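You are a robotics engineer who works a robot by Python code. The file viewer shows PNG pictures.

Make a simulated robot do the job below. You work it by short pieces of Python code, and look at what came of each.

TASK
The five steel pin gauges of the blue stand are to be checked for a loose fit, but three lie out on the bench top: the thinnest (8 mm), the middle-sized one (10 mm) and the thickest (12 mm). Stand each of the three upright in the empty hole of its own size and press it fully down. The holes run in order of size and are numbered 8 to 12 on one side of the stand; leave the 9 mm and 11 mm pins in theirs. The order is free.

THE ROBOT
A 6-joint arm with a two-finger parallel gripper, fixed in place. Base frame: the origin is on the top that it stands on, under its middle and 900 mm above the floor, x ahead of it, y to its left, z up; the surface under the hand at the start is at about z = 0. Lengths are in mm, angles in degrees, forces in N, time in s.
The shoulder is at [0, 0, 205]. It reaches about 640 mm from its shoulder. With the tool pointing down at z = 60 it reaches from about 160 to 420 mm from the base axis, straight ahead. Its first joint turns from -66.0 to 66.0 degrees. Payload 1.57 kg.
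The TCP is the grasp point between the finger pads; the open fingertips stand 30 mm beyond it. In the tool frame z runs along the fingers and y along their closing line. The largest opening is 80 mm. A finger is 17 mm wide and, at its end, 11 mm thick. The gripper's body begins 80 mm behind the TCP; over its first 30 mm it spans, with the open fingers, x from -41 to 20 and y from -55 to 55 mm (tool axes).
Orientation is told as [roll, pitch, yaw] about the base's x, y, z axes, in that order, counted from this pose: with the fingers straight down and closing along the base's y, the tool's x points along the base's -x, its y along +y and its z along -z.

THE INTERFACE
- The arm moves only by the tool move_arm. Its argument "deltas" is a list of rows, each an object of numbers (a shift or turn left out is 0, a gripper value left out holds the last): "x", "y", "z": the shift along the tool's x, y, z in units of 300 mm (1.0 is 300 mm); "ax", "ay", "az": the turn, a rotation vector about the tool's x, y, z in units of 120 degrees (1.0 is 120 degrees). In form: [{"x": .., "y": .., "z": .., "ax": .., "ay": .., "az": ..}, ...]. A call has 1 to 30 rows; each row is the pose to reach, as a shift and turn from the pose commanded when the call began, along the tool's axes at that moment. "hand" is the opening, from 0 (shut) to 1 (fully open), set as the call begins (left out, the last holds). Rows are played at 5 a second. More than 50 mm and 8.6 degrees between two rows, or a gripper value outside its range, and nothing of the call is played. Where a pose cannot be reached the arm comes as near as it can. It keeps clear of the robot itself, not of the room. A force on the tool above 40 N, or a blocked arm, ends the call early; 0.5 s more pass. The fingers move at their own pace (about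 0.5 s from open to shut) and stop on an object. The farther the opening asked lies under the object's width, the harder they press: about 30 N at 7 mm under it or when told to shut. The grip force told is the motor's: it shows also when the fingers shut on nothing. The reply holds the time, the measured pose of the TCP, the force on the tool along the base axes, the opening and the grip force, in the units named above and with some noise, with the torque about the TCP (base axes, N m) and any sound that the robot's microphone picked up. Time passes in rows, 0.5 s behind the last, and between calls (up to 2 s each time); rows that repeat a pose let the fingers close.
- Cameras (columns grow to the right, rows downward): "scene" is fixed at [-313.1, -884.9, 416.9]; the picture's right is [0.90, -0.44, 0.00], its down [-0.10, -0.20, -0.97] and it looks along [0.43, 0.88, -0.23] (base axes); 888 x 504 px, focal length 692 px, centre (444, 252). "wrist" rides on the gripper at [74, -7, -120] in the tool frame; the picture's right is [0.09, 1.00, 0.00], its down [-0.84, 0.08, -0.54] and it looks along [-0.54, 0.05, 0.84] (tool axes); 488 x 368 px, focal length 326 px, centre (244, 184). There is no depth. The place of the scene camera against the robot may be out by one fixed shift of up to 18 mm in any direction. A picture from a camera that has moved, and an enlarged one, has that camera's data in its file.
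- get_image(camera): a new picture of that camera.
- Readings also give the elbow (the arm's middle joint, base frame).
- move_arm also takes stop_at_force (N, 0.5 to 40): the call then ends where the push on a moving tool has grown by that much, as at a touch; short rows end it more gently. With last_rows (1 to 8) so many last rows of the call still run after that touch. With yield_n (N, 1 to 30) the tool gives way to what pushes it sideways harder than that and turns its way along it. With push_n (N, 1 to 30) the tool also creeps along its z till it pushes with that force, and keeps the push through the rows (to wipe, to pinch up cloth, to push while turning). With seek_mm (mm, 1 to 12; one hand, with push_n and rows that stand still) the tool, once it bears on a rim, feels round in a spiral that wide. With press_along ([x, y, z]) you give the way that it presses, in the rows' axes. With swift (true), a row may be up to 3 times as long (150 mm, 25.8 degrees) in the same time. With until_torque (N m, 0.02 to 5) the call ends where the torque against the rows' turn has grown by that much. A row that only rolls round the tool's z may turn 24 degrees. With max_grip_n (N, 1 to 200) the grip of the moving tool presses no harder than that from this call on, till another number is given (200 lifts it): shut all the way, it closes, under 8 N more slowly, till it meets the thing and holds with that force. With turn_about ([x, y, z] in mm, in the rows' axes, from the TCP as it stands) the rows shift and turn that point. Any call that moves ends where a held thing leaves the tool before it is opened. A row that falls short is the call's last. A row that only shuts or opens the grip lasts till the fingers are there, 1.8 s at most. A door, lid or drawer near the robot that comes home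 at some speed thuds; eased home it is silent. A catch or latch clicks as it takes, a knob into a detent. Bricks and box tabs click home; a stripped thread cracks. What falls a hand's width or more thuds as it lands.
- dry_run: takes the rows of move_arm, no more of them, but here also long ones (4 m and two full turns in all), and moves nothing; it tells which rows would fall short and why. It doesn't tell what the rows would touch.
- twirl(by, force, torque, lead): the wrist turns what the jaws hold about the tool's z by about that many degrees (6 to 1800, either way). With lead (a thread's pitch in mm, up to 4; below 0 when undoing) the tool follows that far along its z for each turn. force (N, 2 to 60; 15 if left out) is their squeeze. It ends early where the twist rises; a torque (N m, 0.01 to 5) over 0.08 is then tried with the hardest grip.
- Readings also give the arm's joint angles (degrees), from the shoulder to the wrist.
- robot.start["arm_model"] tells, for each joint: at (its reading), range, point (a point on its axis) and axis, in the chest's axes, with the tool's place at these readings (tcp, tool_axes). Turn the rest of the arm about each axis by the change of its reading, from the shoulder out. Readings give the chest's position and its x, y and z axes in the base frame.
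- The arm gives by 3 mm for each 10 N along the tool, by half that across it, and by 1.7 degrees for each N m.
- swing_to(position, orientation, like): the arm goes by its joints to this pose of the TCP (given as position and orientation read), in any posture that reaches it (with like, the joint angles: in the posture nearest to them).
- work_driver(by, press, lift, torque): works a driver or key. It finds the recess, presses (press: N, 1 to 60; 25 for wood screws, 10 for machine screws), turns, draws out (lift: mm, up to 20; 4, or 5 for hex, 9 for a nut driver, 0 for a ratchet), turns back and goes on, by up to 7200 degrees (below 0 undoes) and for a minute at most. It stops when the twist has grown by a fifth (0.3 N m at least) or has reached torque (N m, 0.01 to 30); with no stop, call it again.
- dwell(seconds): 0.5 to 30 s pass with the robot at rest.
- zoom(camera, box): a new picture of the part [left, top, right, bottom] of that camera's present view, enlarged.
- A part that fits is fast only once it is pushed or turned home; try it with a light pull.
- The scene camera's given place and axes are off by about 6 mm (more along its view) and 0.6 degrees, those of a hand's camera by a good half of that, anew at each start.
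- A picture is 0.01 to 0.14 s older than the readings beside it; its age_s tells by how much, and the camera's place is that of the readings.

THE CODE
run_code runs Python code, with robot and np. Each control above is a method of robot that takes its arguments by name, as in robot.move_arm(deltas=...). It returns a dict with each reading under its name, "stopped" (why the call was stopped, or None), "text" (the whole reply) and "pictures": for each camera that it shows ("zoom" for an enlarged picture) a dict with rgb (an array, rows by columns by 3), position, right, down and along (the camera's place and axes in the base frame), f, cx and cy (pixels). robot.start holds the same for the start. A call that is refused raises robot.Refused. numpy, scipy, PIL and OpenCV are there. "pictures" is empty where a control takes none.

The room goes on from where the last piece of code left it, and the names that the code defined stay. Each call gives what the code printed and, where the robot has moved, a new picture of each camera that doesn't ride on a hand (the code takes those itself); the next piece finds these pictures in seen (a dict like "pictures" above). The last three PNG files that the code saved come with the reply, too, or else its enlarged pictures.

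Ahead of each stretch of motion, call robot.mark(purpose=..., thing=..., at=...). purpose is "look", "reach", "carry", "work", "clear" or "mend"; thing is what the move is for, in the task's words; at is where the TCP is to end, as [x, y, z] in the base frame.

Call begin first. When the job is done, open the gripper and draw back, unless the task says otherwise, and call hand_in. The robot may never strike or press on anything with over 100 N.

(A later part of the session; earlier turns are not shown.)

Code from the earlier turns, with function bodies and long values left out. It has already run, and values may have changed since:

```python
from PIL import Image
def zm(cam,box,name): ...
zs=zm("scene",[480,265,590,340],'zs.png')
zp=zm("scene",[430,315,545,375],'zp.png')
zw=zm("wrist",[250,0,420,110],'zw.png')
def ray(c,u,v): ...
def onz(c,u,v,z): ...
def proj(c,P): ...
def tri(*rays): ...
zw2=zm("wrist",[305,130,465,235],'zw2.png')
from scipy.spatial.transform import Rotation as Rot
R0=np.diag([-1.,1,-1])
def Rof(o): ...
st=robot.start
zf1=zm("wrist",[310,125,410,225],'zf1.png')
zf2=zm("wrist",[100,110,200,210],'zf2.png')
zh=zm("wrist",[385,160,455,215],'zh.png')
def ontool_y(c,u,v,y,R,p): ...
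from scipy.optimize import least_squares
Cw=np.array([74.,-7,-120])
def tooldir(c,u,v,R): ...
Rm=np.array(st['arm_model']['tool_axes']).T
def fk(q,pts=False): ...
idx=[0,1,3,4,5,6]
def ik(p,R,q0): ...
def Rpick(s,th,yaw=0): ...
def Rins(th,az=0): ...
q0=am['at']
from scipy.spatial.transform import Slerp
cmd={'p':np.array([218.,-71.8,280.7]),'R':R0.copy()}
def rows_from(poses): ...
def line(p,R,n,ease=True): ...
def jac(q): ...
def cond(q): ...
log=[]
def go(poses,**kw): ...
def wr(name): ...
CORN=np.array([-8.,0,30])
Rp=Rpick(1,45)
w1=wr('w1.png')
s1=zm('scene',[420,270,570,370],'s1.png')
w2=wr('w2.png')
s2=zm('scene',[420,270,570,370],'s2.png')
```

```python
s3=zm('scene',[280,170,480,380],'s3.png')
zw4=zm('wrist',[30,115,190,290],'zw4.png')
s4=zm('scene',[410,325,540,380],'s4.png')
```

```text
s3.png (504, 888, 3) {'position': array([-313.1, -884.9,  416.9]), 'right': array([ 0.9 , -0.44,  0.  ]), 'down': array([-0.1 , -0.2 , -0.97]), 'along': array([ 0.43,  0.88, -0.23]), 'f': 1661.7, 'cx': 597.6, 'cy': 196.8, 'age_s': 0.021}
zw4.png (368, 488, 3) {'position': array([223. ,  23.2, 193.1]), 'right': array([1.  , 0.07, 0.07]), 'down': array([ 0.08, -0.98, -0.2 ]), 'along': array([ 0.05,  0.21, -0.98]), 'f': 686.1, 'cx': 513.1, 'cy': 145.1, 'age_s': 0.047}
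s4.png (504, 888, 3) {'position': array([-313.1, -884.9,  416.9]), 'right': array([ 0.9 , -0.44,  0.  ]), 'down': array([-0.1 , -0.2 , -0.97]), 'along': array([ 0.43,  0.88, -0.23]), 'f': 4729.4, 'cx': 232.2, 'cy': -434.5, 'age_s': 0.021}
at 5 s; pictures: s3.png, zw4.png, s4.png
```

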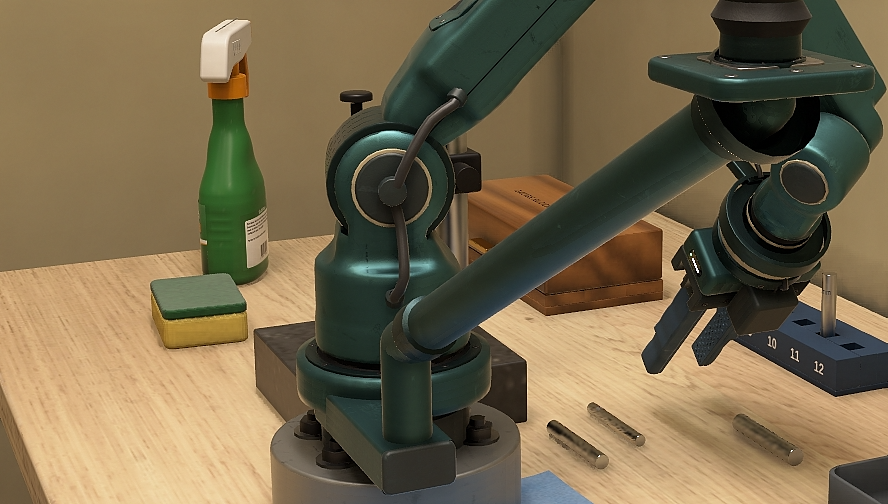

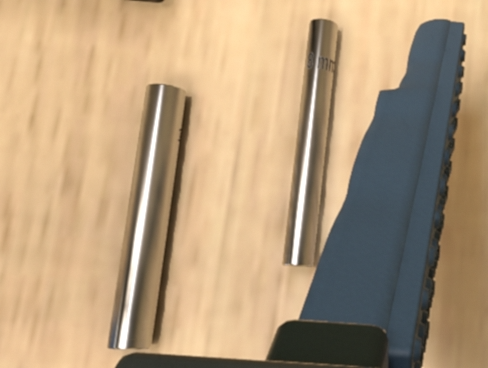

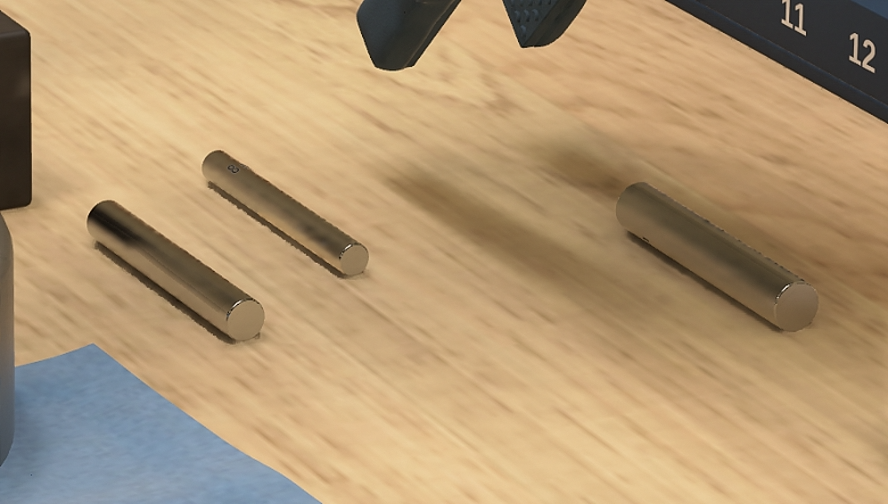

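```python
def camR(c): 
    M=np.c_[c['right'],c['down'],c['along']];u,s,v=np.linalg.svd(M);return u@v
Mw=Rm.T@camR(zw)
def toolpose(c):
    R=camR(c)@Mw.T;return c['position']-R@Cw,R
def eul(R): return Rot.from_matrix(R@R0.T).as_euler('xyz',degrees=True)
for c in (zw,w1,w2): p,R=toolpose(c);print(p,eul(R))
print(eul(fk(log[-1]['joint angles'])[1]))
for n,r_,e in [(8,4,[(298,264),(323,21)]),(10,5,[(130,346),(167,86)])]:
    print(n,[onz(zw4,u,v,r_) for u,v in e])
print('scene',onz(s4,353,259,4),onz(s4,216,166,4),onz(s4,245,320,5),onz(s4,105,220,5))
print('granite wrist',onz(w1,154/2,230/2,0),[onz(w1,77/2,157/2,z) for z in (40,45,50)])
print('granite scene',onz(s3,527,421,0),onz(s3,256,388,0),[onz(s3,527,362,z) for z in (40,45,50)])
for z in (45,100,150,200,250): print(z,'col',onz(s3,458,260,z),'clamp',onz(s3,462,170,z),'knob',onz(s3,356,95,z))
print('box',onz(s3,543,317,0),onz(s3,663,301,0))
im=Image.fromarray(st['pictures']['scene']['rgb']).crop((290,170,450,360)).resize((800,950),Image.LANCZOS);im.save('c0.png')
s5=zm('scene',[455,285,525,335],'s5.png')
zf3=zm('wrist',[180,110,330,220],'zf3.png')
```

```text
[216.88 -71.05 280.48] [-0.01  0.01 -0.03]
[230.2   54.53  55.69] [  0.06  44.59 -89.96]
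[230.11  54.7   55.69] [  0.09  44.57 -89.88]
[  0.06  44.62 -90.06]
8 [array([177.8 ,  26.03,   4.  ]), array([176.1 ,  94.89,   4.  ])]
10 [array([138.61,   2.67,   5.  ]), array([136.47,  71.75,   5.  ])]
scene [172.96  47.59   4.  ] [171.15 118.24   4.  ] [132.33  22.69   5.  ] [129.78  94.09   5.  ]
granite wrist [128.62  98.58   0.  ] [array([126.81, 100.17,  40.  ]), array([129.96,  97.65,  45.  ]), array([133.1 ,  95.13,  50.  ])]
granite scene [123.47 124.09   0.  ] [-29.61 274.58   0.  ] [array([127.87, 133.21,  40.  ]), array([122.02, 119.7 ,  45.  ]), array([116.17, 106.2 ,  50.  ])]
45 col [176.62 390.72  45.  ] clamp [312.35 727.25  45.  ] knob [ 359.26 1234.25   45.  ]
100 col [104.19 202.07 100.  ] clamp [219.86 488.83 100.  ] knob [259.83 920.85 100.  ]
150 col [ 38.35  30.57 150.  ] clamp [135.77 272.09 150.  ] knob [169.43 635.94 150.  ]
200 col [ -27.49 -140.93  200.  ] clamp [ 51.68  55.34 200.  ] knob [ 79.03 351.03 200.  ]
250 col [ -93.33 -312.43  250.  ] clamp [ -32.41 -161.4   250.  ] knob [-11.36  66.13 250.  ]
box [233.89 343.05   0.  ] [347.15 340.09   0.  ]
s5.png (504, 888, 3) {'position': array([-313.1, -884.9,  416.9]), 'right': array([ 0.9 , -0.44,  0.  ]), 'down': array([-0.1 , -0.2 , -0.97]), 'along': array([ 0.43,  0.88, -0.23]), 'f': 6979.0, 'cx': -19.7, 'cy': -332.6, 'age_s': 0.021}
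zf3.png (368, 488, 3) {'position': array([223. ,  23.2, 193.1]), 'right': array([1.  , 0.07, 0.07]), 'down': array([ 0.08, -0.98, -0.2 ]), 'along': array([ 0.05,  0.21, -0.98]), 'f': 1061.5, 'cx': 208.2, 'cy': 245.8, 'age_s': 0.047}
at 5 s; pictures: c0.png, s5.png, zf3.png
```

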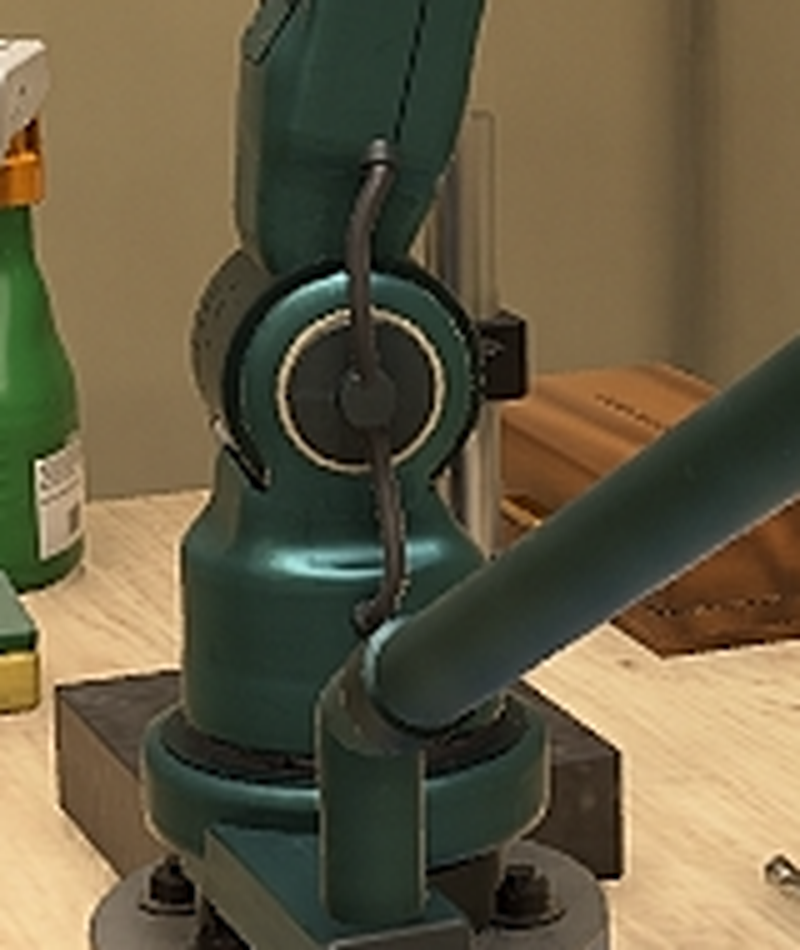

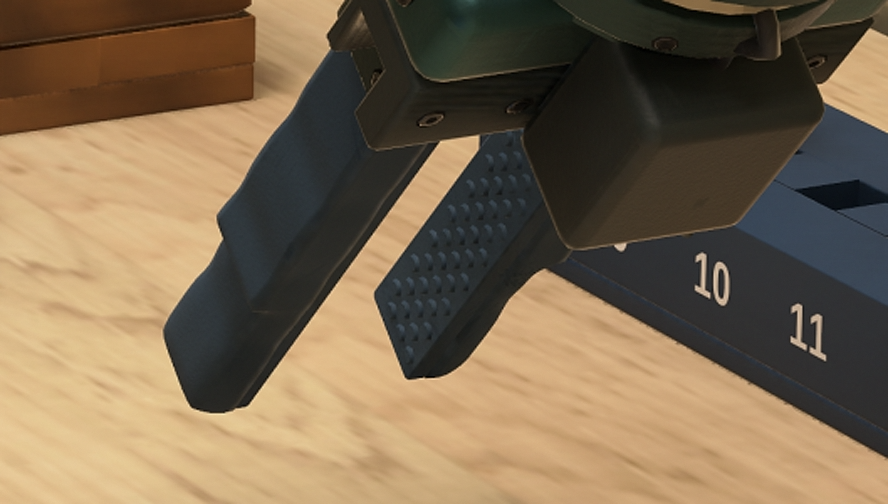

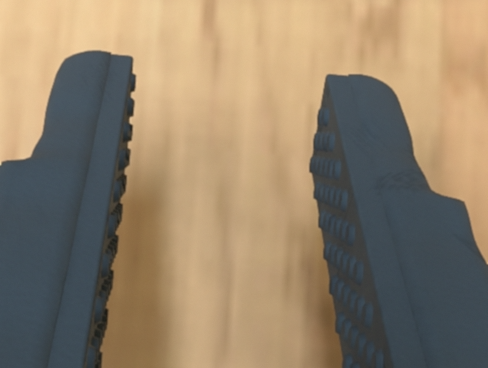

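```python
import cv2
from scipy.ndimage import map_coordinates, gaussian_filter1d
def edge_pts(c,a,b,n=30,w=5,ch=None,sign=0):
    im=c['rgb'].astype(float);g=im.mean(2) if ch is None else im@np.array(ch,float)
    a=np.array(a,float);b=np.array(b,float);t=(b-a)/np.linalg.norm(b-a);nn=np.array([-t[1],t[0]]);out=[]
    s=np.arange(-w,w+.01,.1)
    for k in np.linspace(0,1,n):
        p=a+(b-a)*k;pr=0
        for o in (-1,0,1):
            P=p+o*t+s[:,None]*nn;pr=pr+map_coordinates(g,[P[:,1]-.5,P[:,0]-.5],order=3,mode='nearest')
        d=gaussian_filter1d(pr,6,order=1);d=np.abs(d) if sign==0 else d*sign
        out.append(p+s[np.argmax(d)]*nn)
    return np.array(out)
def sag(P):
    t=P[-1]-P[0];L=np.linalg.norm(t);t/=L;x=(P-P[0])@t/L*2-1;y=(P-P[0])@[-t[1],t[0]];c=np.polyfit(x,y,2);return c[0],np.std(y-np.polyval(c,x))
w0=st['pictures']['wrist']
E=[edge_pts(w2,(412.5,4),(424,218),w=4),edge_pts(w0,(2,31),(195,50),w=4),edge_pts(w2,(104,3),(78,110),w=4)]
for P in E: print(sag(P))
def und(P,k,c):
    x=(P-[c['cx'],c['cy']])/c['f'];return x*(1+k*(x**2).sum(-1,keepdims=True))*c['f']
for k in (0,.02,.04,.06,.08,.1): print(k,[round(sag(und(P,k,w2))[0],2) for P in E])
S0=st['pictures']['scene']
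Es=[edge_pts(S0,(182,294),(266,500),w=4),edge_pts(S0,(428,70),(428,235),w=5)]
for k in (0,.04,.08): print(k,[np.round(sag(und(P,k,S0)),2) for P in Es])
zw5=zm('wrist',[390,100,488,235],'zw5.png')
zw6=zm('wrist',[235,235,305,300],'zw6.png')
zw7=zm('wrist',[390,0,488,110],'zw7.png')
```

```text
(np.float64(-0.00626449277932293), np.float64(0.06742669640284664))
(np.float64(-0.869280140517328), np.float64(0.7682428957763183))
(np.float64(1.6797564339156301), np.float64(1.050398613610833))
0 [np.float64(-0.01), np.float64(-0.87), np.float64(1.68)]
0.02 [np.float64(-0.39), np.float64(-1.12), np.float64(1.82)]
0.04 [np.float64(-0.76), np.float64(-1.36), np.float64(1.96)]
0.06 [np.float64(-1.13), np.float64(-1.59), np.float64(2.1)]
0.08 [np.float64(-1.5), np.float64(-1.8), np.float64(2.24)]
0.1 [np.float64(-1.87), np.float64(-2.01), np.float64(2.37)]
0 [array([0.05, 0.08]), array([3.57, 1.81])]
0.04 [array([0.32, 0.08]), array([3.59, 1.81])]
0.08 [array([0.58, 0.08]), array([3.6 , 1.81])]
zw5.png (368, 488, 3) {'position': array([223. ,  23.2, 193.1]), 'right': array([1.  , 0.07, 0.07]), 'down': array([ 0.08, -0.98, -0.2 ]), 'along': array([ 0.05,  0.21, -0.98]), 'f': 889.4, 'cx': -177.1, 'cy': 229.0, 'age_s': 0.047}
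zw6.png (368, 488, 3) {'position': array([223. ,  23.2, 193.1]), 'right': array([1.  , 0.07, 0.07]), 'down': array([ 0.08, -0.98, -0.2 ]), 'along': array([ 0.05,  0.21, -0.98]), 'f': 1847.2, 'cx': 96.8, 'cy': -288.7, 'age_s': 0.047}
zw7.png (368, 488, 3) {'position': array([223. ,  23.2, 193.1]), 'right': array([1.  , 0.07, 0.07]), 'down': array([ 0.08, -0.98, -0.2 ]), 'along': array([ 0.05,  0.21, -0.98]), 'f': 1091.5, 'cx': -328.3, 'cy': 615.6, 'age_s': 0.047}
at 5 s; pictures: zw5.png, zw6.png, zw7.png
```

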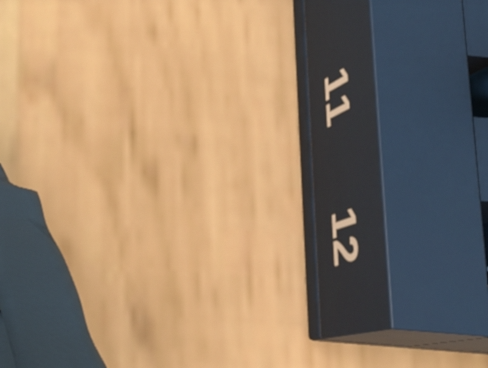

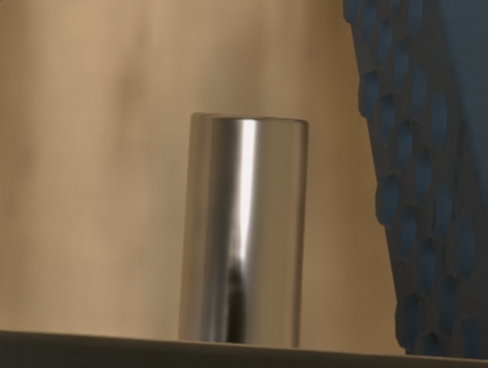

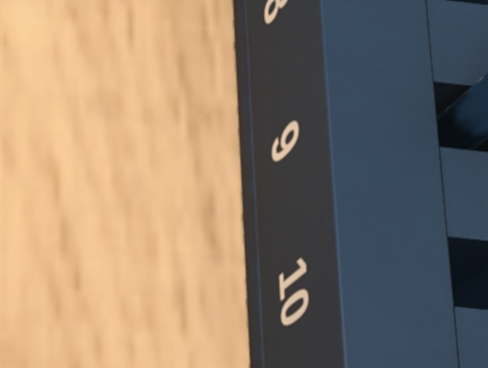

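```python
par={'sp':(np.zeros(3),15),'sr':(np.zeros(3),.6),'wp':(np.zeros(3),3),'wr':(np.zeros(3),.35),
     'stand':(np.array([373.,134,0,171,56,30,31,13.6,74]),50),'fing':(np.array([8.,30,.6]),np.array([.5,.4,.5])),'L':(np.array([70.]),1),
     'a8':(np.array([231.,88,0]),50),'a10':(np.array([171.,38,0]),50),'a12':(np.array([250.,-12,0]),50),
     'b8':(np.array([177.,60,0]),50),'b10':(np.array([137.,37,0]),50)}
poses={};obs=[]
def addpose(k,c,sp=.6,sr=.1):
    poses[k]=toolpose(c);par['t'+k]=(np.zeros(6),np.array([sp]*3+[sr]*3))
rv=lambda a:Rot.from_rotvec(np.radians(a)).as_matrix()
def TP(X,k): p,R=poses[k];return p+X['t'+k][:3],rv(X['t'+k][3:])@R
def ccam(X,c,k=None):
    if k is None: p=c['position']+X['sp'];M=rv(X['sr'])@camR(c)
    else:
        tp,R=TP(X,k);p=tp+R@(Cw+X['wp']);M=R@rv(X['wr'])@Mw
    return dict(position=p,right=M[:,0],down=M[:,1],along=M[:,2],f=c['f'],cx=c['cx'],cy=c['cy'],rgb=c['rgb'])
def SP(X,x,y,z): s=X['stand'];return np.array([s[0],s[1],0])+rv([0,0,s[2]])@[x,y,z]
corner=lambda a,b,t:(lambda X:SP(X,a*X['stand'][4]/2,b*X['stand'][3]/2,t*X['stand'][5]))
hole=lambda n,a,b:(lambda X:SP(X,a*X['stand'][7]/2,(10-n)*X['stand'][6]+b*X['stand'][7]/2,X['stand'][5]))
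ptop=lambda n:(lambda X:SP(X,0,(10-n)*X['stand'][6],X['stand'][8]))
pend=lambda key,r,e:(lambda X:np.array([X[key][0],X[key][1],r])+rv([0,0,X[key][2]])@[0,e*X['L'][0]/2,0])
def fcor(k,a,b,w):
    def f(X):
        p,R=TP(X,k);return p+R@[a*X['fing'][0],b*(w/2+X['fing'][2]),X['fing'][1]]
    return f
def O(c,k,f,uv,s=1.5): obs.append((c,k,f,np.array(uv,float),s))
addpose('0',zw);addpose('1',w2)
for a,uv in [((-1,1,0),(165,288)),((-1,-1,0),(499,472)),((1,-1,0),(677,439)),((-1,1,1),(166,196)),((-1,-1,1),(501,371)),((1,-1,1),(681,340)),((1,1,1),(333,173))]: O(zs,None,corner(*a),uv)
for n,U in {8:[(254,199),(297,194),(319,206),(277,211)],10:[(376,260),(419,254),(444,267),(401,274)],12:[(509,328),(553,321),(582,335),(538,343)]}.items():
    for ab,uv in zip([(-1,1),(1,1),(1,-1),(-1,-1)],U): O(zs,None,hole(n,*ab),uv)
O(zs,None,ptop(9),(353,70));O(zs,None,ptop(11),(483,128))
for a,uv in [((8,-1,-1),(269,181)),((8,-1,1),(334,186)),((8,1,1),(308,241)),((8,1,-1),(246,236)),((9,-1,-1),(118,169)),((9,-1,1),(183,174)),((9,1,-1),(95,225))]: O(zh,'0',hole(*a),uv)
O(zh,'0',corner(-1,1,1),(441,106));O(zh,'0',corner(1,1,1),(331,326))
for a,uv in [((-1,1,0),(410,134)),((-1,-1,0),(51,102)),((1,-1,1),(34,235)),((1,-1,0),(26,203))]: O(zw2,'0',corner(*a),uv)
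O(zw5,'1',corner(-1,-1,0),(309,339));O(zw5,'1',corner(-1,-1,1),(392,330))
for a,uv in [((12,-1,1),(481,201)),((11,-1,-1),(474,116)),((11,-1,1),(468,56))]: O(zw5,'1',hole(*a),uv)
for a,uv in [((10,-1,-1),(454,306)),((10,-1,1),(447,236)),((9,-1,-1),(440,148)),((9,-1,1),(434,82))]: O(zw7,'1',hole(*a),uv)
for n,r_,s,wv in [(10,5,[(272,356),(119,245)],[(194,34),(375,52)]),(8,4,[(412,235),(261,136)],[(281,208),(444,224)]),(12,6,[(746,372),(567,259)],[(37,234),(201,250)])]:
    for e,a,b in zip((-1,1),s,wv): O(zp,None,pend('a%d'%n,r_,e),a);O(zw,'0',pend('a%d'%n,r_,e),b)
O(zw6,'1',pend('a12',6,1),(250,116),2)
for n,r_,s,wv in [(8,4,[(353,259),(216,166)],[(298,265),(323,22)]),(10,5,[(245,320),(105,220)],[(130,347),(167,88)])]:
    for e,a,b in zip((-1,1),s,wv): O(s4,None,pend('b%d'%n,r_,e),a);O(zw4,'1',pend('b%d'%n,r_,e),b)
O(zf1,'0',fcor('0',1,1,80),(136,41),2);O(zf1,'0',fcor('0',-1,1,80),(112,146),3);O(zf2,'0',fcor('0',1,-1,80),(314,41),2);O(zf2,'0',fcor('0',-1,-1,80),(317,146),3)
O(zf3,'1',fcor('1',1,-1,28.2),(132,56));O(zf3,'1',fcor('1',1,1,28.2),(327,74))
O(s5,None,fcor('1',1,1,28.2),(374,294),2);O(s5,None,fcor('1',-1,1,28.2),(407,380),2);O(s5,None,fcor('1',-1,-1,28.2),(248,407),2)
def solve(show=True):
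    keys=list(par);ix=np.cumsum([0]+[len(par[k][0]) for k in keys])
    un=lambda x:{k:x[ix[i]:ix[i+1]] for i,k in enumerate(keys)}
    def res(x):
        X=un(x);cache={};o=[]
        for c,k,f,uv,s in obs:
            if (id(c),k) not in cache: cache[id(c),k]=ccam(X,c,k)
            o.append((proj(cache[id(c),k],f(X))-uv)/s)
        return np.concatenate(o+[(X[k]-par[k][0])/par[k][1] for k in keys])
    s=least_squares(res,np.concatenate([par[k][0] for k in keys]),loss='soft_l1',f_scale=2)
    X=un(s.x);sd=un(np.sqrt(np.diag(np.linalg.inv(s.jac.T@s.jac))))
    r=s.fun[:2*len(obs)].reshape(-1,2)
    if show:
        for k in (keys if show is True else show): print(k,X[k],'+-',sd[k])
    print('rms',np.sqrt((r**2).mean()),[(i,r[i]) for i in range(len(r)) if np.abs(r[i]).max()>2])
    return X
X=solve()
p,R=TP(X,'1');print('tcp',p,'corner',p+R@CORN)
```

```text
sp [13.95 -1.51 -4.07] +- [3.46 4.   2.44]
sr [-0.24  0.14  0.01] +- [0.09 0.08 0.18]
wp [-1.85 -2.26 -3.08] +- [0.59 0.46 0.76]
wr [ 0.28  0.28 -0.3 ] +- [0.14 0.16 0.16]
stand [370.62 130.45   0.14 169.07  55.27  27.37  31.95  13.61  74.15] +- [0.79 0.8  0.23 0.64 0.31 0.24 0.13 0.13 0.44]
fing [ 8.14 29.91  0.91] +- [0.14 0.37 0.14]
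L [69.51] +- [0.32]
a8 [228.86  85.17   0.1 ] +- [0.6  0.75 0.42]
a10 [169.16  35.56   0.28] +- [0.58 0.75 0.39]
a12 [249.05 -14.34   0.01] +- [0.63 0.64 0.39]
b8 [174.    58.18   1.58] +- [0.59 0.71 0.39]
b10 [134.16  34.38   2.22] +- [0.65 0.77 0.37]
t0 [-0.12 -0.26 -0.15 -0.04  0.02  0.07] +- [0.53 0.56 0.58 0.09 0.09 0.09]
t1 [ 0.1   0.26  1.34  0.02  0.01 -0.08] +- [0.53 0.56 0.36 0.1  0.09 0.09]
rms 0.5303221036111647 []
tcp [230.22  54.96  57.02] corner [230.25  70.32  30.04]
at 5 s; pictures: none, as the robot has not moved
```

```python
cmd['p']=cmd['p']-[1.1,0,0]
def ony(c,u,v,y):
    p,d=ray(c,u,v);return p+d*(y-p[1])/d[1]
S0c=ccam(X,S0);s3c=ccam(X,s3)
print(onz(s3c,527,421,0),onz(s3c,256,388,0))
for y in (150,172,220): print(ony(S0c,383,192.4,y),ony(s3c,480,170,y-15),ony(s3c,356,93,y))
obst=[(np.array([105,172,z]),13) for z in range(45,216,10)]+[(np.array([x,172,160]),24) for x in (40,60,80,105)]+[(np.array([35,172,200]),32)]
def segd(a,b,p):
    t=np.clip((p-a)@(b-a)/((b-a)@(b-a)),0,1);return np.linalg.norm(a+t*(b-a)-p)
def clear(q):
    p,R,P=fk(q,True);ax=P[5]-P[4]
    q2=np.array(q,float);q2[4]+=180;W=(fk(q2,True)[2][5]+P[5])/2
    segs={'upper':(P[1],P[3],50),'elb':(P[3],P[4],50),'fore':(P[4],W,38),'wr':(W,P[5],38),'hand':(P[5],p-R[:,2]*110,40),'rail':(p+R@[0,-40,-95],p+R@[0,40,-95],24),'cam':(p+R@[74,-7,-125],p+R@[30,0,-140],28)}
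    return min((round(segd(a,b,o)-r-ro),k) for k,(a,b,r) in segs.items() for o,ro in obst)
Rq=Rpick(-1,45)
for x,y in [(134,52),(174,76),(245,82),(285,76),(210,3),(210,-30),(249,3),(290,3),(290,40),(300,52)]:
    q,e=ik(np.array([x,y,1.])-Rq@CORN,Rq,q0);print(x,y,q.round(),e,clear(q))
for y in (66,130,194):
    R=Rins(45,-20);q,e=ik(np.array([371,y,55])-R@[-6,0,28],R,[-45,35,0,120,-90,40,140]);print('ins',y,q.round(),clear(q))
```

```text
[126.55  98.54   0.  ] [-23.34 244.94   0.  ]
[ 96.41 150.   248.5 ] [109.7  135.   170.47] [ 29.3  150.   226.98]
[104.81 172.   245.01] [118.51 157.   165.25] [ 36.27 172.   223.03]
[123.13 220.   237.4 ] [137.72 205.   153.86] [ 51.48 220.   214.43]
134 52 [-64.  42.   0. 122. -19.  59.  -9.] 9.65 (-21, 'hand')
174 76 [-62.  48.   0. 109. -21.  67. -12.] 0.0 (-5, 'rail')
245 82 [-51.  56.   0.  89. -27.  75. -22.] 0.0 (22, 'elb')
285 76 [-46.  61.   0.  76. -30.  79. -28.] 0.0 (17, 'upper')
210 3 [-46.  43.   0. 122. -36.  56. -12.] 0.0 (5, 'fore')
210 -30 [-40.  41.   0. 130. -44.  52.  -9.] 0.0 (11, 'fore')
249 3 [-40.  48.   0. 111. -38.  61. -19.] 0.0 (38, 'fore')
290 3 [-36.  53.   0.  97. -39.  66. -26.] 0.0 (54, 'upper')
290 40 [-41.  57.   0.  87. -34.  73. -28.] 0.0 (36, 'upper')
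300 52 [-41.  61.   0.  79. -33.  77. -30.] 0.0 (27, 'upper')
ins 66 [ -27.   29.    0.  135. -118.   36.  160.] (58, 'hand')
ins 130 [-42.  35.   0. 123. -94.  39. 148.] (21, 'fore')
ins 194 [-53.  43.   0. 105. -74.  45. 135.] (24, 'fore')
at 5 s; pictures: none, as the robot has not moved
```

```python
sa=zm('scene',[320,70,590,330],'sa.png')
def skel(c,q,name,scale=1):
    cc=ccam(X,c);im=np.ascontiguousarray(cv2.resize(c['rgb'],None,fx=scale,fy=scale,interpolation=cv2.INTER_CUBIC));p,R,P=fk(q,True)
    q2=np.array(q,float);q2[4]+=180;W=(fk(q2,True)[2][5]+P[5])/2
    L=[P[1],P[3],P[4],W,P[5],p];print(np.array(L))
    for a,b in zip(L,L[1:]): cv2.line(im,tuple((proj(cc,a)*scale).astype(int).tolist()),tuple((proj(cc,b)*scale).astype(int).tolist()),(255,0,0),1)
    for a in L: cv2.circle(im,tuple((proj(cc,a)*scale).astype(int).tolist()),int(scale*30*cc['f']/((a-cc['position'])@cc['along'])),(255,255,0),1)
    return im
Image.fromarray(skel(sa,log[-1]['joint angles'],'',2)).crop((350,0,1400,1008)).save('sa.png')
Image.fromarray(skel(S0,q0,'',4)).crop((1200,0,2400,1200)).save('sb.png')
```

```text
sa.png (504, 888, 3) {'position': array([-313.1, -884.9,  416.9]), 'right': array([ 0.9 , -0.44,  0.  ]), 'down': array([-0.1 , -0.2 , -0.97]), 'along': array([ 0.43,  0.88, -0.23]), 'f': 1342.1, 'cx': 422.7, 'cy': 352.8, 'age_s': 0.021}
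[[  0.     0.   205.  ]
 [144.19 -43.28 376.26]
 [195.09 -58.5  336.96]
 [263.09 -78.9  226.36]
 [230.53 -95.91 209.49]
 [230.85  54.44  57.2 ]]
[[  0.     0.   205.  ]
 [ 42.2   -6.1  429.  ]
 [ 96.6  -13.9  465.7 ]
 [223.37 -32.19 495.1 ]
 [217.6  -72.2  495.1 ]
 [217.5  -72.3  281.1 ]]
at 5 s; pictures: sa.png, sb.png
```

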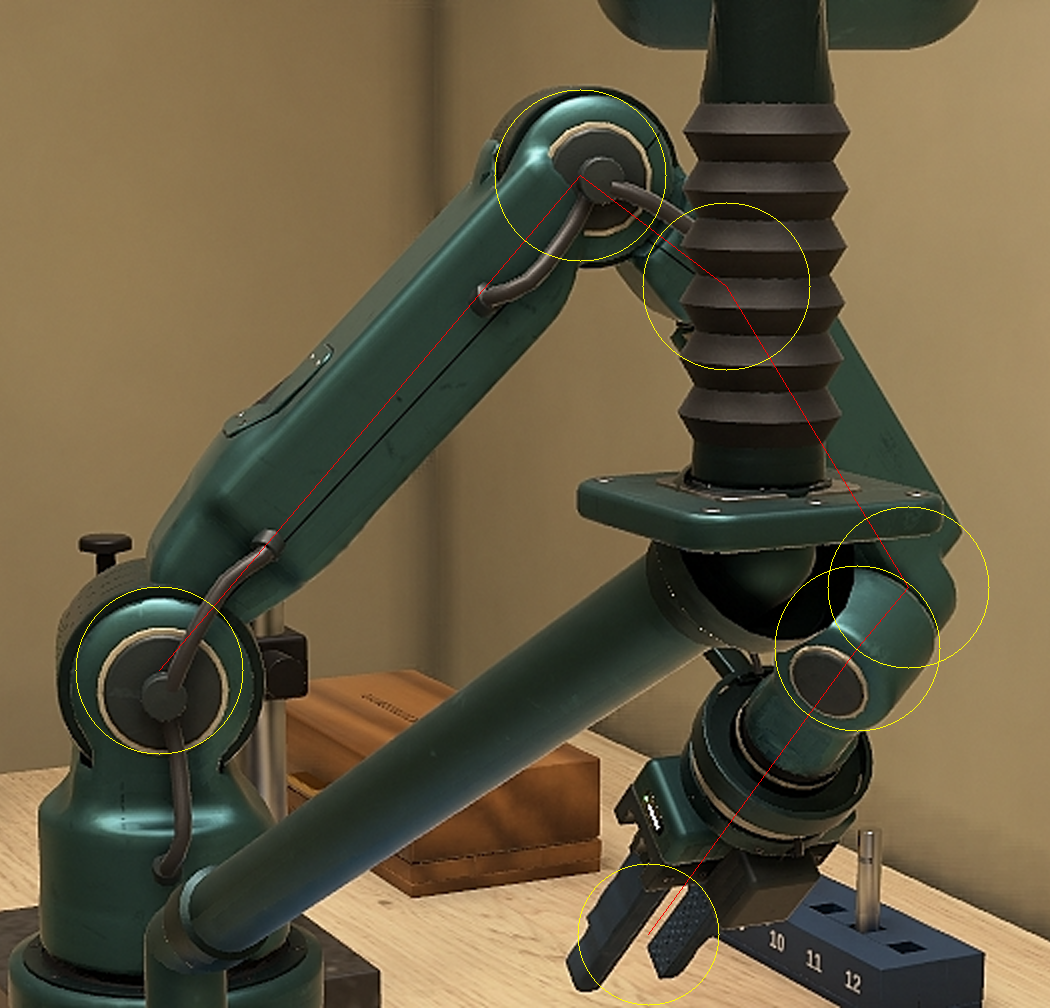

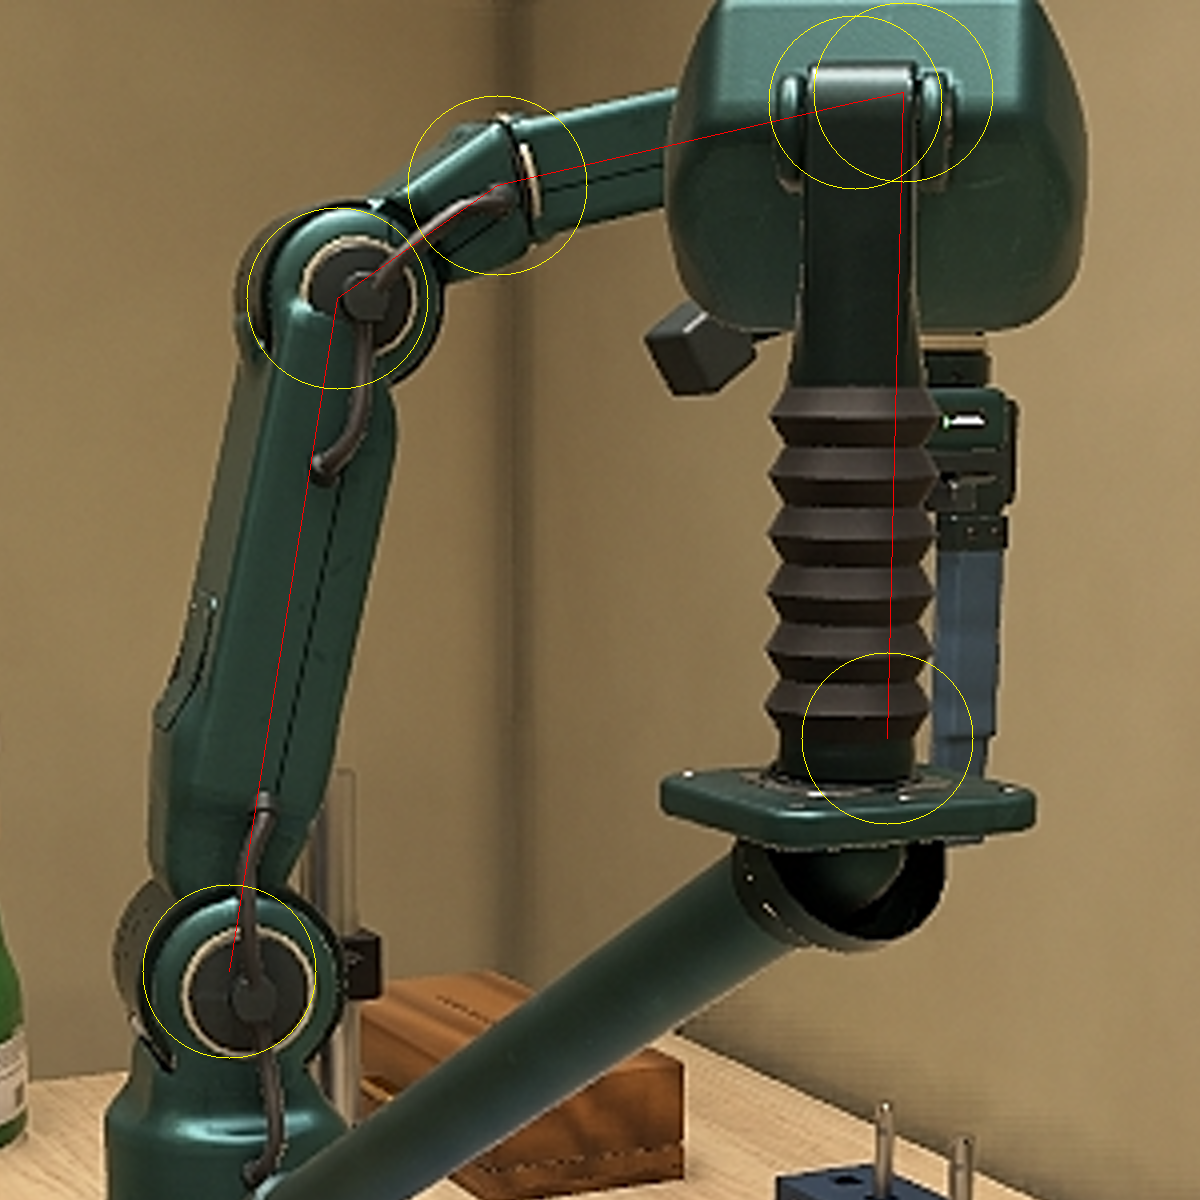

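```python
obst=[(np.array([103,172,z]),14) for z in range(45,241,8)]+[(np.array([x,172,163]),24) for x in (40,60,80,103)]+[(np.array([35,172,195]),32)]
def clear(q):
    p,R,P=fk(q,True)
    q2=np.array(q,float);q2[4]+=180;W=(fk(q2,True)[2][5]+P[5])/2
    segs={'upper':(P[1],P[3],35),'elb':(P[3],P[4],32),'fore':(P[4],W,26),'wr':(W,P[5],24),'hand':(P[5],p-R[:,2]*110,33),'rail':(p+R@[0,-40,-95],p+R@[0,40,-95],22),'cam':(p+R@[74,-7,-125],p+R@[30,0,-140],24)}
    return min((round(segd(a,b,o)-r-ro),k) for k,(a,b,r) in segs.items() for o,ro in obst)
for th in (35,40,45):
  R=Rpick(-1,th)
  for x,y in ([(134,47),(174,72)] if th<45 else [(134,52),(174,76),(190,72),(205,72),(220,72),(240,72),(210,3),(210,30),(210,50),(249,3),(290,3)]):
    q,e=ik(np.array([x,y,1.])-R@CORN,R,q0);print(th,x,y,q.round(),e,clear(q))
for th in (40,45):
 for az in (-10,-20,-30):
  for y in (66,130,194):
    R=Rins(th,az);q,e=ik(np.array([371,y,55])-R@[-6,0,28],R,[-45,35,0,120,-90,40,140]);print('ins',th,az,y,q.round(),clear(q))
```

```text
35 134 47 [-63.  32.   0. 135. -21.  47.  -8.] 0.0 (-26, 'fore')
35 174 72 [-58.  38.   0. 120. -22.  55. -14.] 0.0 (-6, 'fore')
40 134 47 [-64.  37.   0. 129. -20.  52.  -8.] 2.97 (-22, 'hand')
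40 174 72 [-60.  42.   0. 115. -22.  60. -13.] 0.0 (2, 'fore')
45 134 52 [-64.  42.   0. 122. -19.  59.  -9.] 9.65 (-11, 'hand')
45 174 76 [-62.  48.   0. 109. -21.  67. -12.] 0.0 (-2, 'rail')
45 190 72 [-58.  49.   0. 107. -24.  67. -14.] 0.0 (12, 'fore')
45 205 72 [-56.  50.   0. 103. -25.  69. -16.] 0.0 (18, 'fore')
45 220 72 [-54.  52.   0.  99. -26.  70. -18.] 0.0 (21, 'elb')
45 240 72 [-51.  54.   0.  94. -28.  72. -21.] 0.0 (25, 'elb')
45 210 3 [-46.  43.   0. 122. -36.  56. -12.] 0.0 (16, 'fore')
45 210 30 [-50.  46.   0. 115. -31.  61. -14.] 0.0 (13, 'fore')
45 210 50 [-53.  48.   0. 109. -28.  65. -15.] 0.0 (15, 'fore')
45 249 3 [-40.  48.   0. 111. -38.  61. -19.] 0.0 (45, 'fore')
45 290 3 [-36.  53.   0.  97. -39.  66. -26.] 0.0 (55, 'upper')
ins 40 -10 66 [ -20.   29.    0.  141. -145.   42.  172.] (61, 'hand')
ins 40 -10 130 [ -36.   34.    0.  133. -124.   42.  165.] (35, 'hand')
ins 40 -10 194 [ -49.   40.    0.  119. -101.   42.  153.] (11, 'fore')
ins 40 -20 66 [ -29.   32.    0.  137. -123.   43.  168.] (51, 'hand')
ins 40 -20 130 [ -44.   37.    0.  125. -101.   44.  157.] (20, 'fore')
ins 40 -20 194 [-54.  45.   0. 107. -81.  48. 143.] (17, 'fore')
ins 40 -30 66 [ -36.   35.    0.  129. -101.   45.  160.] (43, 'fore')
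ins 40 -30 130 [-48.  42.   0. 114. -81.  49. 149.] (20, 'fore')
ins 40 -30 194 [-57.  52.   0.  92. -66.  57. 136.] (25, 'elb')
ins 45 -10 66 [ -18.   27.    0.  139. -143.   33.  168.] (75, 'hand')
ins 45 -10 130 [ -35.   31.    0.  131. -117.   34.  157.] (47, 'fore')
ins 45 -10 194 [-48.  38.   0. 116. -93.  37. 142.] (20, 'fore')
ins 45 -20 66 [ -27.   29.    0.  135. -118.   36.  160.] (66, 'hand')
ins 45 -20 130 [-42.  35.   0. 123. -94.  39. 148.] (29, 'fore')
ins 45 -20 194 [-53.  43.   0. 105. -74.  45. 135.] (26, 'fore')
ins 45 -30 66 [-34.  33.   0. 128. -95.  40. 152.] (51, 'fore')
ins 45 -30 130 [-47.  40.   0. 112. -75.  45. 141.] (29, 'fore')
ins 45 -30 194 [-55.  50.   0.  91. -60.  54. 129.] (33, 'elb')
at 5 s; pictures: none, as the robot has not moved
```

```python
from scipy.interpolate import BSpline
def sm(t): t=np.clip(t,0,1);return 3*t**2-2*t**3
def curve(ctrl,Rf,n,ref=CORN,e=.8):
    P=np.array([cmd['p']+cmd['R']@ref]+[np.array(c,float) for c in ctrl]);k=min(3,len(P)-1) if len(P)<5 else 2
    kn=np.r_[[0]*k,np.linspace(0,1,len(P)-k+1),[1]*k];B=BSpline(kn,P,k);u=np.linspace(0,1,400);Q=B(u)
    s=np.r_[0,np.cumsum(np.linalg.norm(np.diff(Q,axis=0),axis=1))];s/=s[-1]
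    if not callable(Rf):
        sl=Slerp([0,1],Rot.from_matrix([cmd['R'],Rf]));Rf=lambda t:sl(min(t,1)).as_matrix()
    out=[]
    for t in np.arange(1,n+1)/n:
        t=(1-e)*t+e*sm(t);R=Rf(t);out.append((B(np.interp(t,s,u))-R@ref,R))
    return out
def check(P,dry=True,verbose=False):
    q=np.array(log[-1]['joint angles']);pp,RR=cmd['p'],cmd['R'];mx=np.zeros(3);cl=[];cn=[];em=0
    for p,R in P:
        q2,e=ik(p,R,q);mx=np.maximum(mx,[np.linalg.norm(p-pp),np.degrees(Rot.from_matrix(R@RR.T).magnitude()),np.abs(q2-q).max()])
        q,pp,RR=q2,p,R;cl.append(clear(q));cn.append(cond(q));em=max(em,e)
        if verbose: print((p+R@CORN).round(),q.round(),cl[-1],cn[-1],fk(q,True)[2][5].round())
    print('max step mm/deg/joint',mx,'clear',min(cl),'cond',min(cn),'ikerr',em,'qend',q.round())
    if dry: print(robot.dry_run(deltas=rows_from(P))['text'])
R=Rpick(1,45,1.6)
P=curve([(190,62,30),(174.2,57,28),(174.2,57,14),(174.2,57,0.7)],R,9)
check(P)
robot.mark(purpose='mend',thing='8 mm pin gauge that rolled near the dial stand',at=list(P[-1][0]))
r=go(P,hand=0.3)
w3=wr('w3.png');print(toolpose(w3)[0])
s6=zm('scene',[415,315,505,370],'s6.png')
```

```text
max step mm/deg/joint [12.77  0.25  3.15] clear (109, 'upper') cond 0.37 ikerr 0 qend [ 25.  39.   0. 124.  52.  54.  18.]
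every row is in reach
clock: 6.8
position: [175.0, 41.1, 27.5]
orientation: [0.4, 45.0, -88.4]
contact_force: [0.8, 0.1, -0.5]
moment: [0.03, 0.0, -0.01]
grip_width: 24.4
grip_force: 0.0
joint angles: [24.9, 38.8, 0.0, 124.6, 51.7, 54.0, 18.3]
elbow: [143.3, -66.5, 366.4]
joints allow a turn about the tool's z of: [150.0, -190.0]
chest position: [0.2, 0.3, 205.7]
chest axes: [[1.0, 0.0, 0.0], [0.0, 1.0, 0.0], [0.0, 0.0, 1.0]]
cmd [174.63  41.45  27.57] [ -0.   45.  -88.4] fk [174.34  41.31  28.38]
{'position': array([167.3,   7.5, 165.4]), 'right': array([0.99, 0.09, 0.07]), 'down': array([ 0.1 , -0.97, -0.21]), 'along': array([ 0.05,  0.21, -0.98]), 'f': 326.3, 'cx': 244.0, 'cy': 184.0, 'age_s': 0.022}
[174.01  40.35  28.28]
s6.png (504, 888, 3) {'position': array([-313.1, -884.9,  416.9]), 'right': array([ 0.9 , -0.44,  0.  ]), 'down': array([-0.1 , -0.2 , -0.97]), 'along': array([ 0.43,  0.88, -0.23]), 'f': 6344.6, 'cx': 297.4, 'cy': -577.3, 'age_s': 0.029}
at 7 s; pictures: scene, w3.png, s6.png
```

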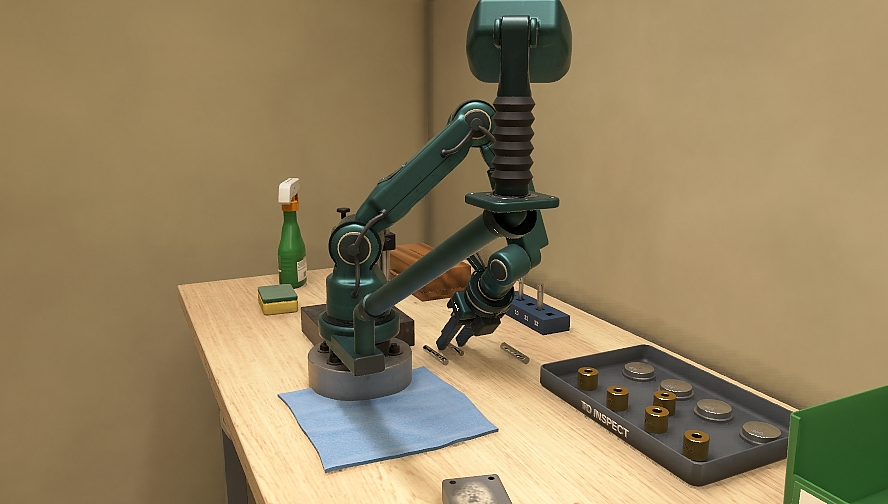

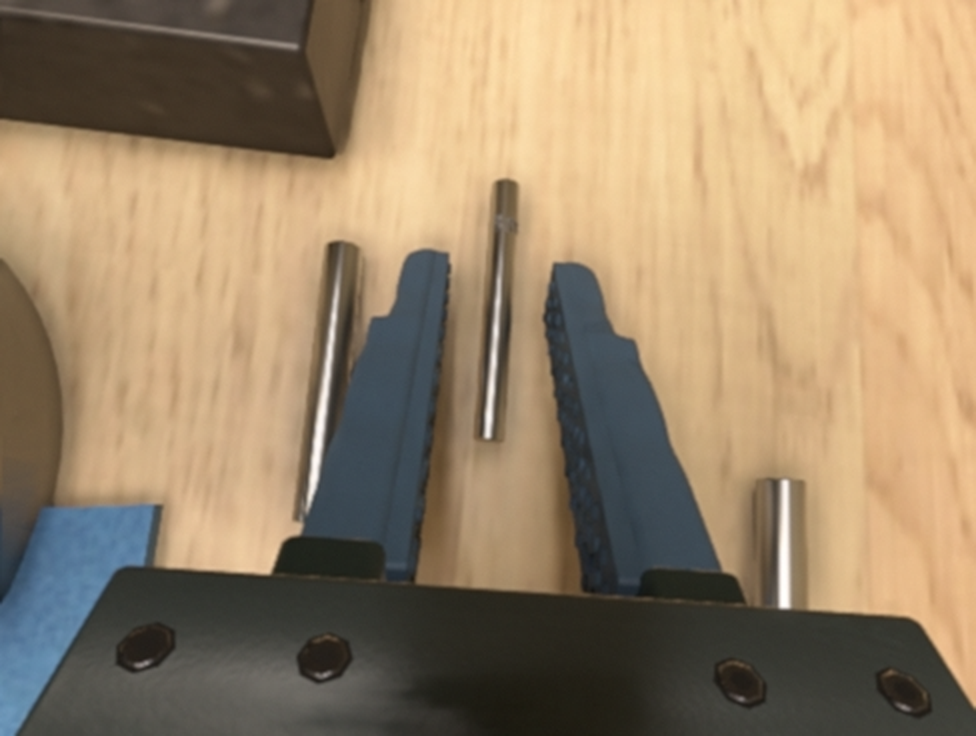

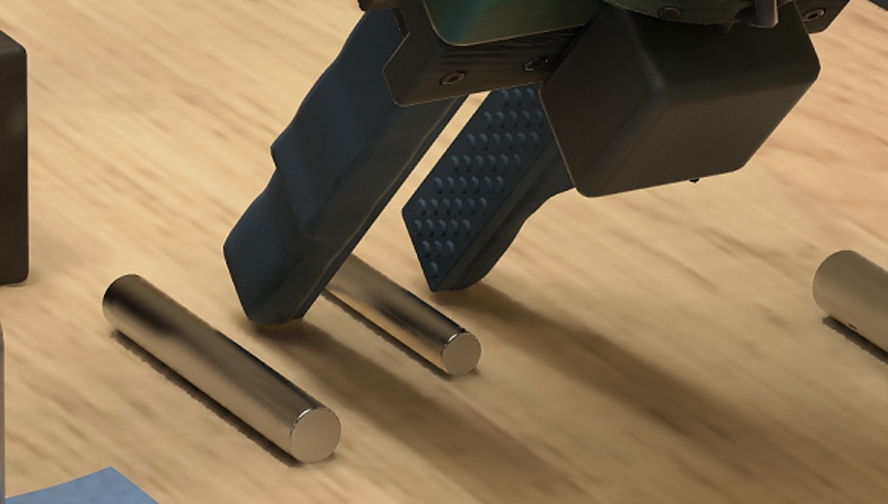

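```python
addpose('2',w3,.8,.15)
for k in ('0','1'): par['t'+k]=(np.zeros(6),np.array([.8]*3+[.15]*3))
O(s6,None,fcor('2',1,1,24.2),(402,210),2);O(s6,None,fcor('2',-1,1,24.2),(432,292),2);O(s6,None,fcor('2',-1,-1,24.2),(302,318),2)
O(s6,None,pend('b8',4,-1),(461,354));O(s6,None,pend('b10',5,-1),(316,435))
for f,uv in [(pend('b8',4,-1),(488,439)),(pend('b8',4,1),(507,184)),(pend('b10',5,1),(343,246)),(pend('a12',6,1),(779,480))]: O(w3,'2',f,np.array(uv)/2,.7)
X=solve()
p,R=TP(X,'2');print('tcp',p,eul(R),'corner',fcor('2',-1,1,8)(X),fcor('2',-1,-1,8)(X))
```

```text
sp [14.04 -1.82 -4.07] +- [3.57 4.13 2.43]
sr [-0.25  0.13  0.02] +- [0.09 0.08 0.19]
wp [-1.67 -2.17 -3.  ] +- [0.61 0.51 0.74]
wr [ 0.31  0.21 -0.32] +- [0.16 0.17 0.16]
stand [370.57 130.08   0.17 168.95  55.27  27.37  31.92  13.6   74.16] +- [0.87 0.87 0.23 0.69 0.32 0.24 0.14 0.13 0.45]
fing [ 8.15 29.94  0.91] +- [0.12 0.36 0.13]
L [69.59] +- [0.31]
a8 [228.83  84.77   0.08] +- [0.62 0.75 0.42]
a10 [169.15  35.15   0.26] +- [0.58 0.72 0.39]
a12 [249.03 -14.68   0.04] +- [0.65 0.64 0.39]
b8 [174.13  57.9    1.48] +- [0.56 0.64 0.31]
b10 [134.15  34.13   2.38] +- [0.6  0.69 0.32]
t0 [-0.22 -0.44 -0.16 -0.06  0.05  0.07] +- [0.67 0.72 0.74 0.13 0.13 0.12]
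t1 [ 0.11  0.01  1.31  0.05  0.03 -0.14] +- [0.55 0.56 0.35 0.14 0.13 0.12]
t2 [ 0.08  0.44  0.26 -0.01 -0.04  0.06] +- [0.54 0.58 0.35 0.15 0.15 0.13]
rms 0.5187493273771625 []
tcp [174.08  40.79  28.55] [  0.35  45.05 -88.33] corner [178.72  56.34   1.65] [168.91  56.1    1.61]
at 7 s; pictures: none, as the robot has not moved
```

```python
p=cmd['p']+[0,0,-1.2]
r=go([(p,cmd['R']),(p,cmd['R'])],hand=0,max_grip_n=20)
s7=zm('scene',[415,315,505,370],'s7.png');zw8=zm('wrist',[170,80,330,230],'zw8.png');print(toolpose(zw8)[0])
```

```text
clock: 7.6
position: [173.6, 41.2, 26.8]
orientation: [0.4, 45.0, -88.4]
contact_force: [0.0, 0.2, -0.2]
moment: [0.01, 0.02, -0.02]
grip_width: 6.9
grip_force: 23.4
joint angles: [24.9, 39.1, 0.0, 124.5, 51.8, 53.8, 18.1]
elbow: [145.2, -67.8, 363.9]
joints allow a turn about the tool's z of: [150.0, -190.0]
chest position: [0.2, 0.3, 205.7]
chest axes: [[1.0, 0.0, 0.0], [0.0, 1.0, 0.0], [0.0, 0.0, 1.0]]
cmd [174.63  41.45  26.37] [ -0.   45.  -88.4] fk [174.55  41.1   27.16]
s7.png (504, 888, 3) {'position': array([-313.1, -884.9,  416.9]), 'right': array([ 0.9 , -0.44,  0.  ]), 'down': array([-0.1 , -0.2 , -0.97]), 'along': array([ 0.43,  0.88, -0.23]), 'f': 6344.6, 'cx': 297.4, 'cy': -577.3, 'age_s': 0.043}
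zw8.png (368, 488, 3) {'position': array([167.3,   7.9, 165.1]), 'right': array([0.99, 0.09, 0.07]), 'down': array([ 0.1 , -0.97, -0.21]), 'along': array([ 0.05,  0.21, -0.98]), 'f': 800.4, 'cx': 229.3, 'cy': 255.1, 'age_s': 0.037}
[173.86  40.67  27.96]
at 8 s; pictures: scene, s7.png, zw8.png
```

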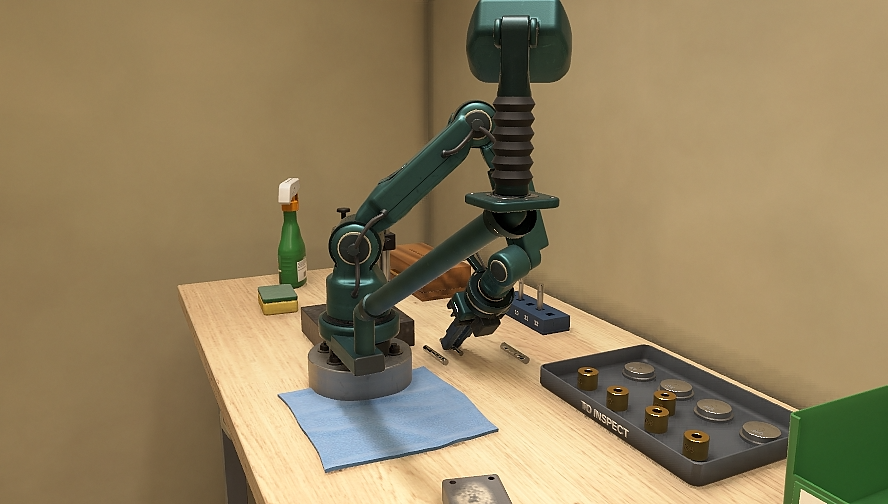

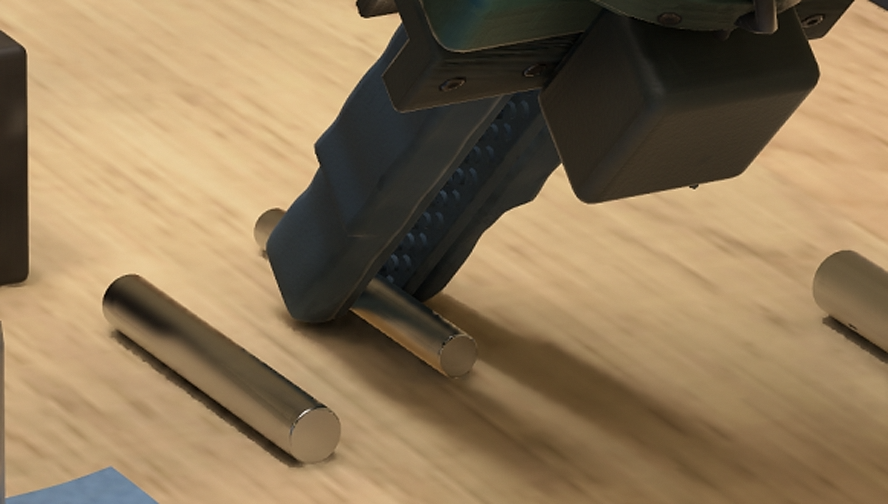

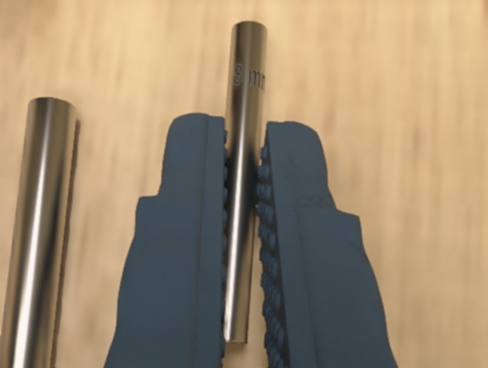

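```python
R=Rpick(1,45,0)
P=curve([(176,57,14),(236,58,14),(238,58,-0.3)],R,7)
check(P)
robot.mark(purpose='mend',thing='8 mm pin gauge, out to free bench',at=list(P[-1][0]))
r=go(P)
s7=zm('scene',[440,310,540,370],'s7.png');zw9=zm('wrist',[170,80,330,230],'zw9.png');print(toolpose(zw9)[0])
```

```text
max step mm/deg/joint [14.05  0.32  3.84] clear (109, 'upper') cond 0.373 ikerr 0 qend [ 19.  44.   0. 107.  51.  59.  32.]
every row is in reach
clock: 9.6
position: [238.1, 42.6, 26.5]
orientation: [-0.3, 45.0, -90.0]
contact_force: [-0.3, 0.8, 2.6]
moment: [-0.01, 0.01, 0.02]
grip_width: 6.8
grip_force: 22.8
joint angles: [19.0, 44.2, 0.0, 106.8, 50.7, 59.6, 32.2]
elbow: [164.6, -56.1, 350.4]
joints allow a turn about the tool's z of: [140.0, -200.0]
chest position: [0.2, 0.3, 205.7]
chest axes: [[1.0, 0.0, 0.0], [0.0, 1.0, 0.0], [0.0, 0.0, 1.0]]
cmd [238.    42.44  26.57] [  0.  45. -90.] fk [238.61  41.9   27.11]
s7.png (504, 888, 3) {'position': array([-313.1, -884.9,  416.9]), 'right': array([ 0.9 , -0.44,  0.  ]), 'down': array([-0.1 , -0.2 , -0.97]), 'along': array([ 0.43,  0.88, -0.23]), 'f': 5815.9, 'cx': 57.6, 'cy': -487.2, 'age_s': 0.022}
zw9.png (368, 488, 3) {'position': array([230. ,   8.1, 164. ]), 'right': array([1.  , 0.07, 0.06]), 'down': array([ 0.08, -0.97, -0.21]), 'along': array([ 0.05,  0.21, -0.98]), 'f': 800.4, 'cx': 229.3, 'cy': 255.1, 'age_s': 0.049}
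[236.45  40.61  26.79]
at 10 s; pictures: scene, s7.png, zw9.png
```

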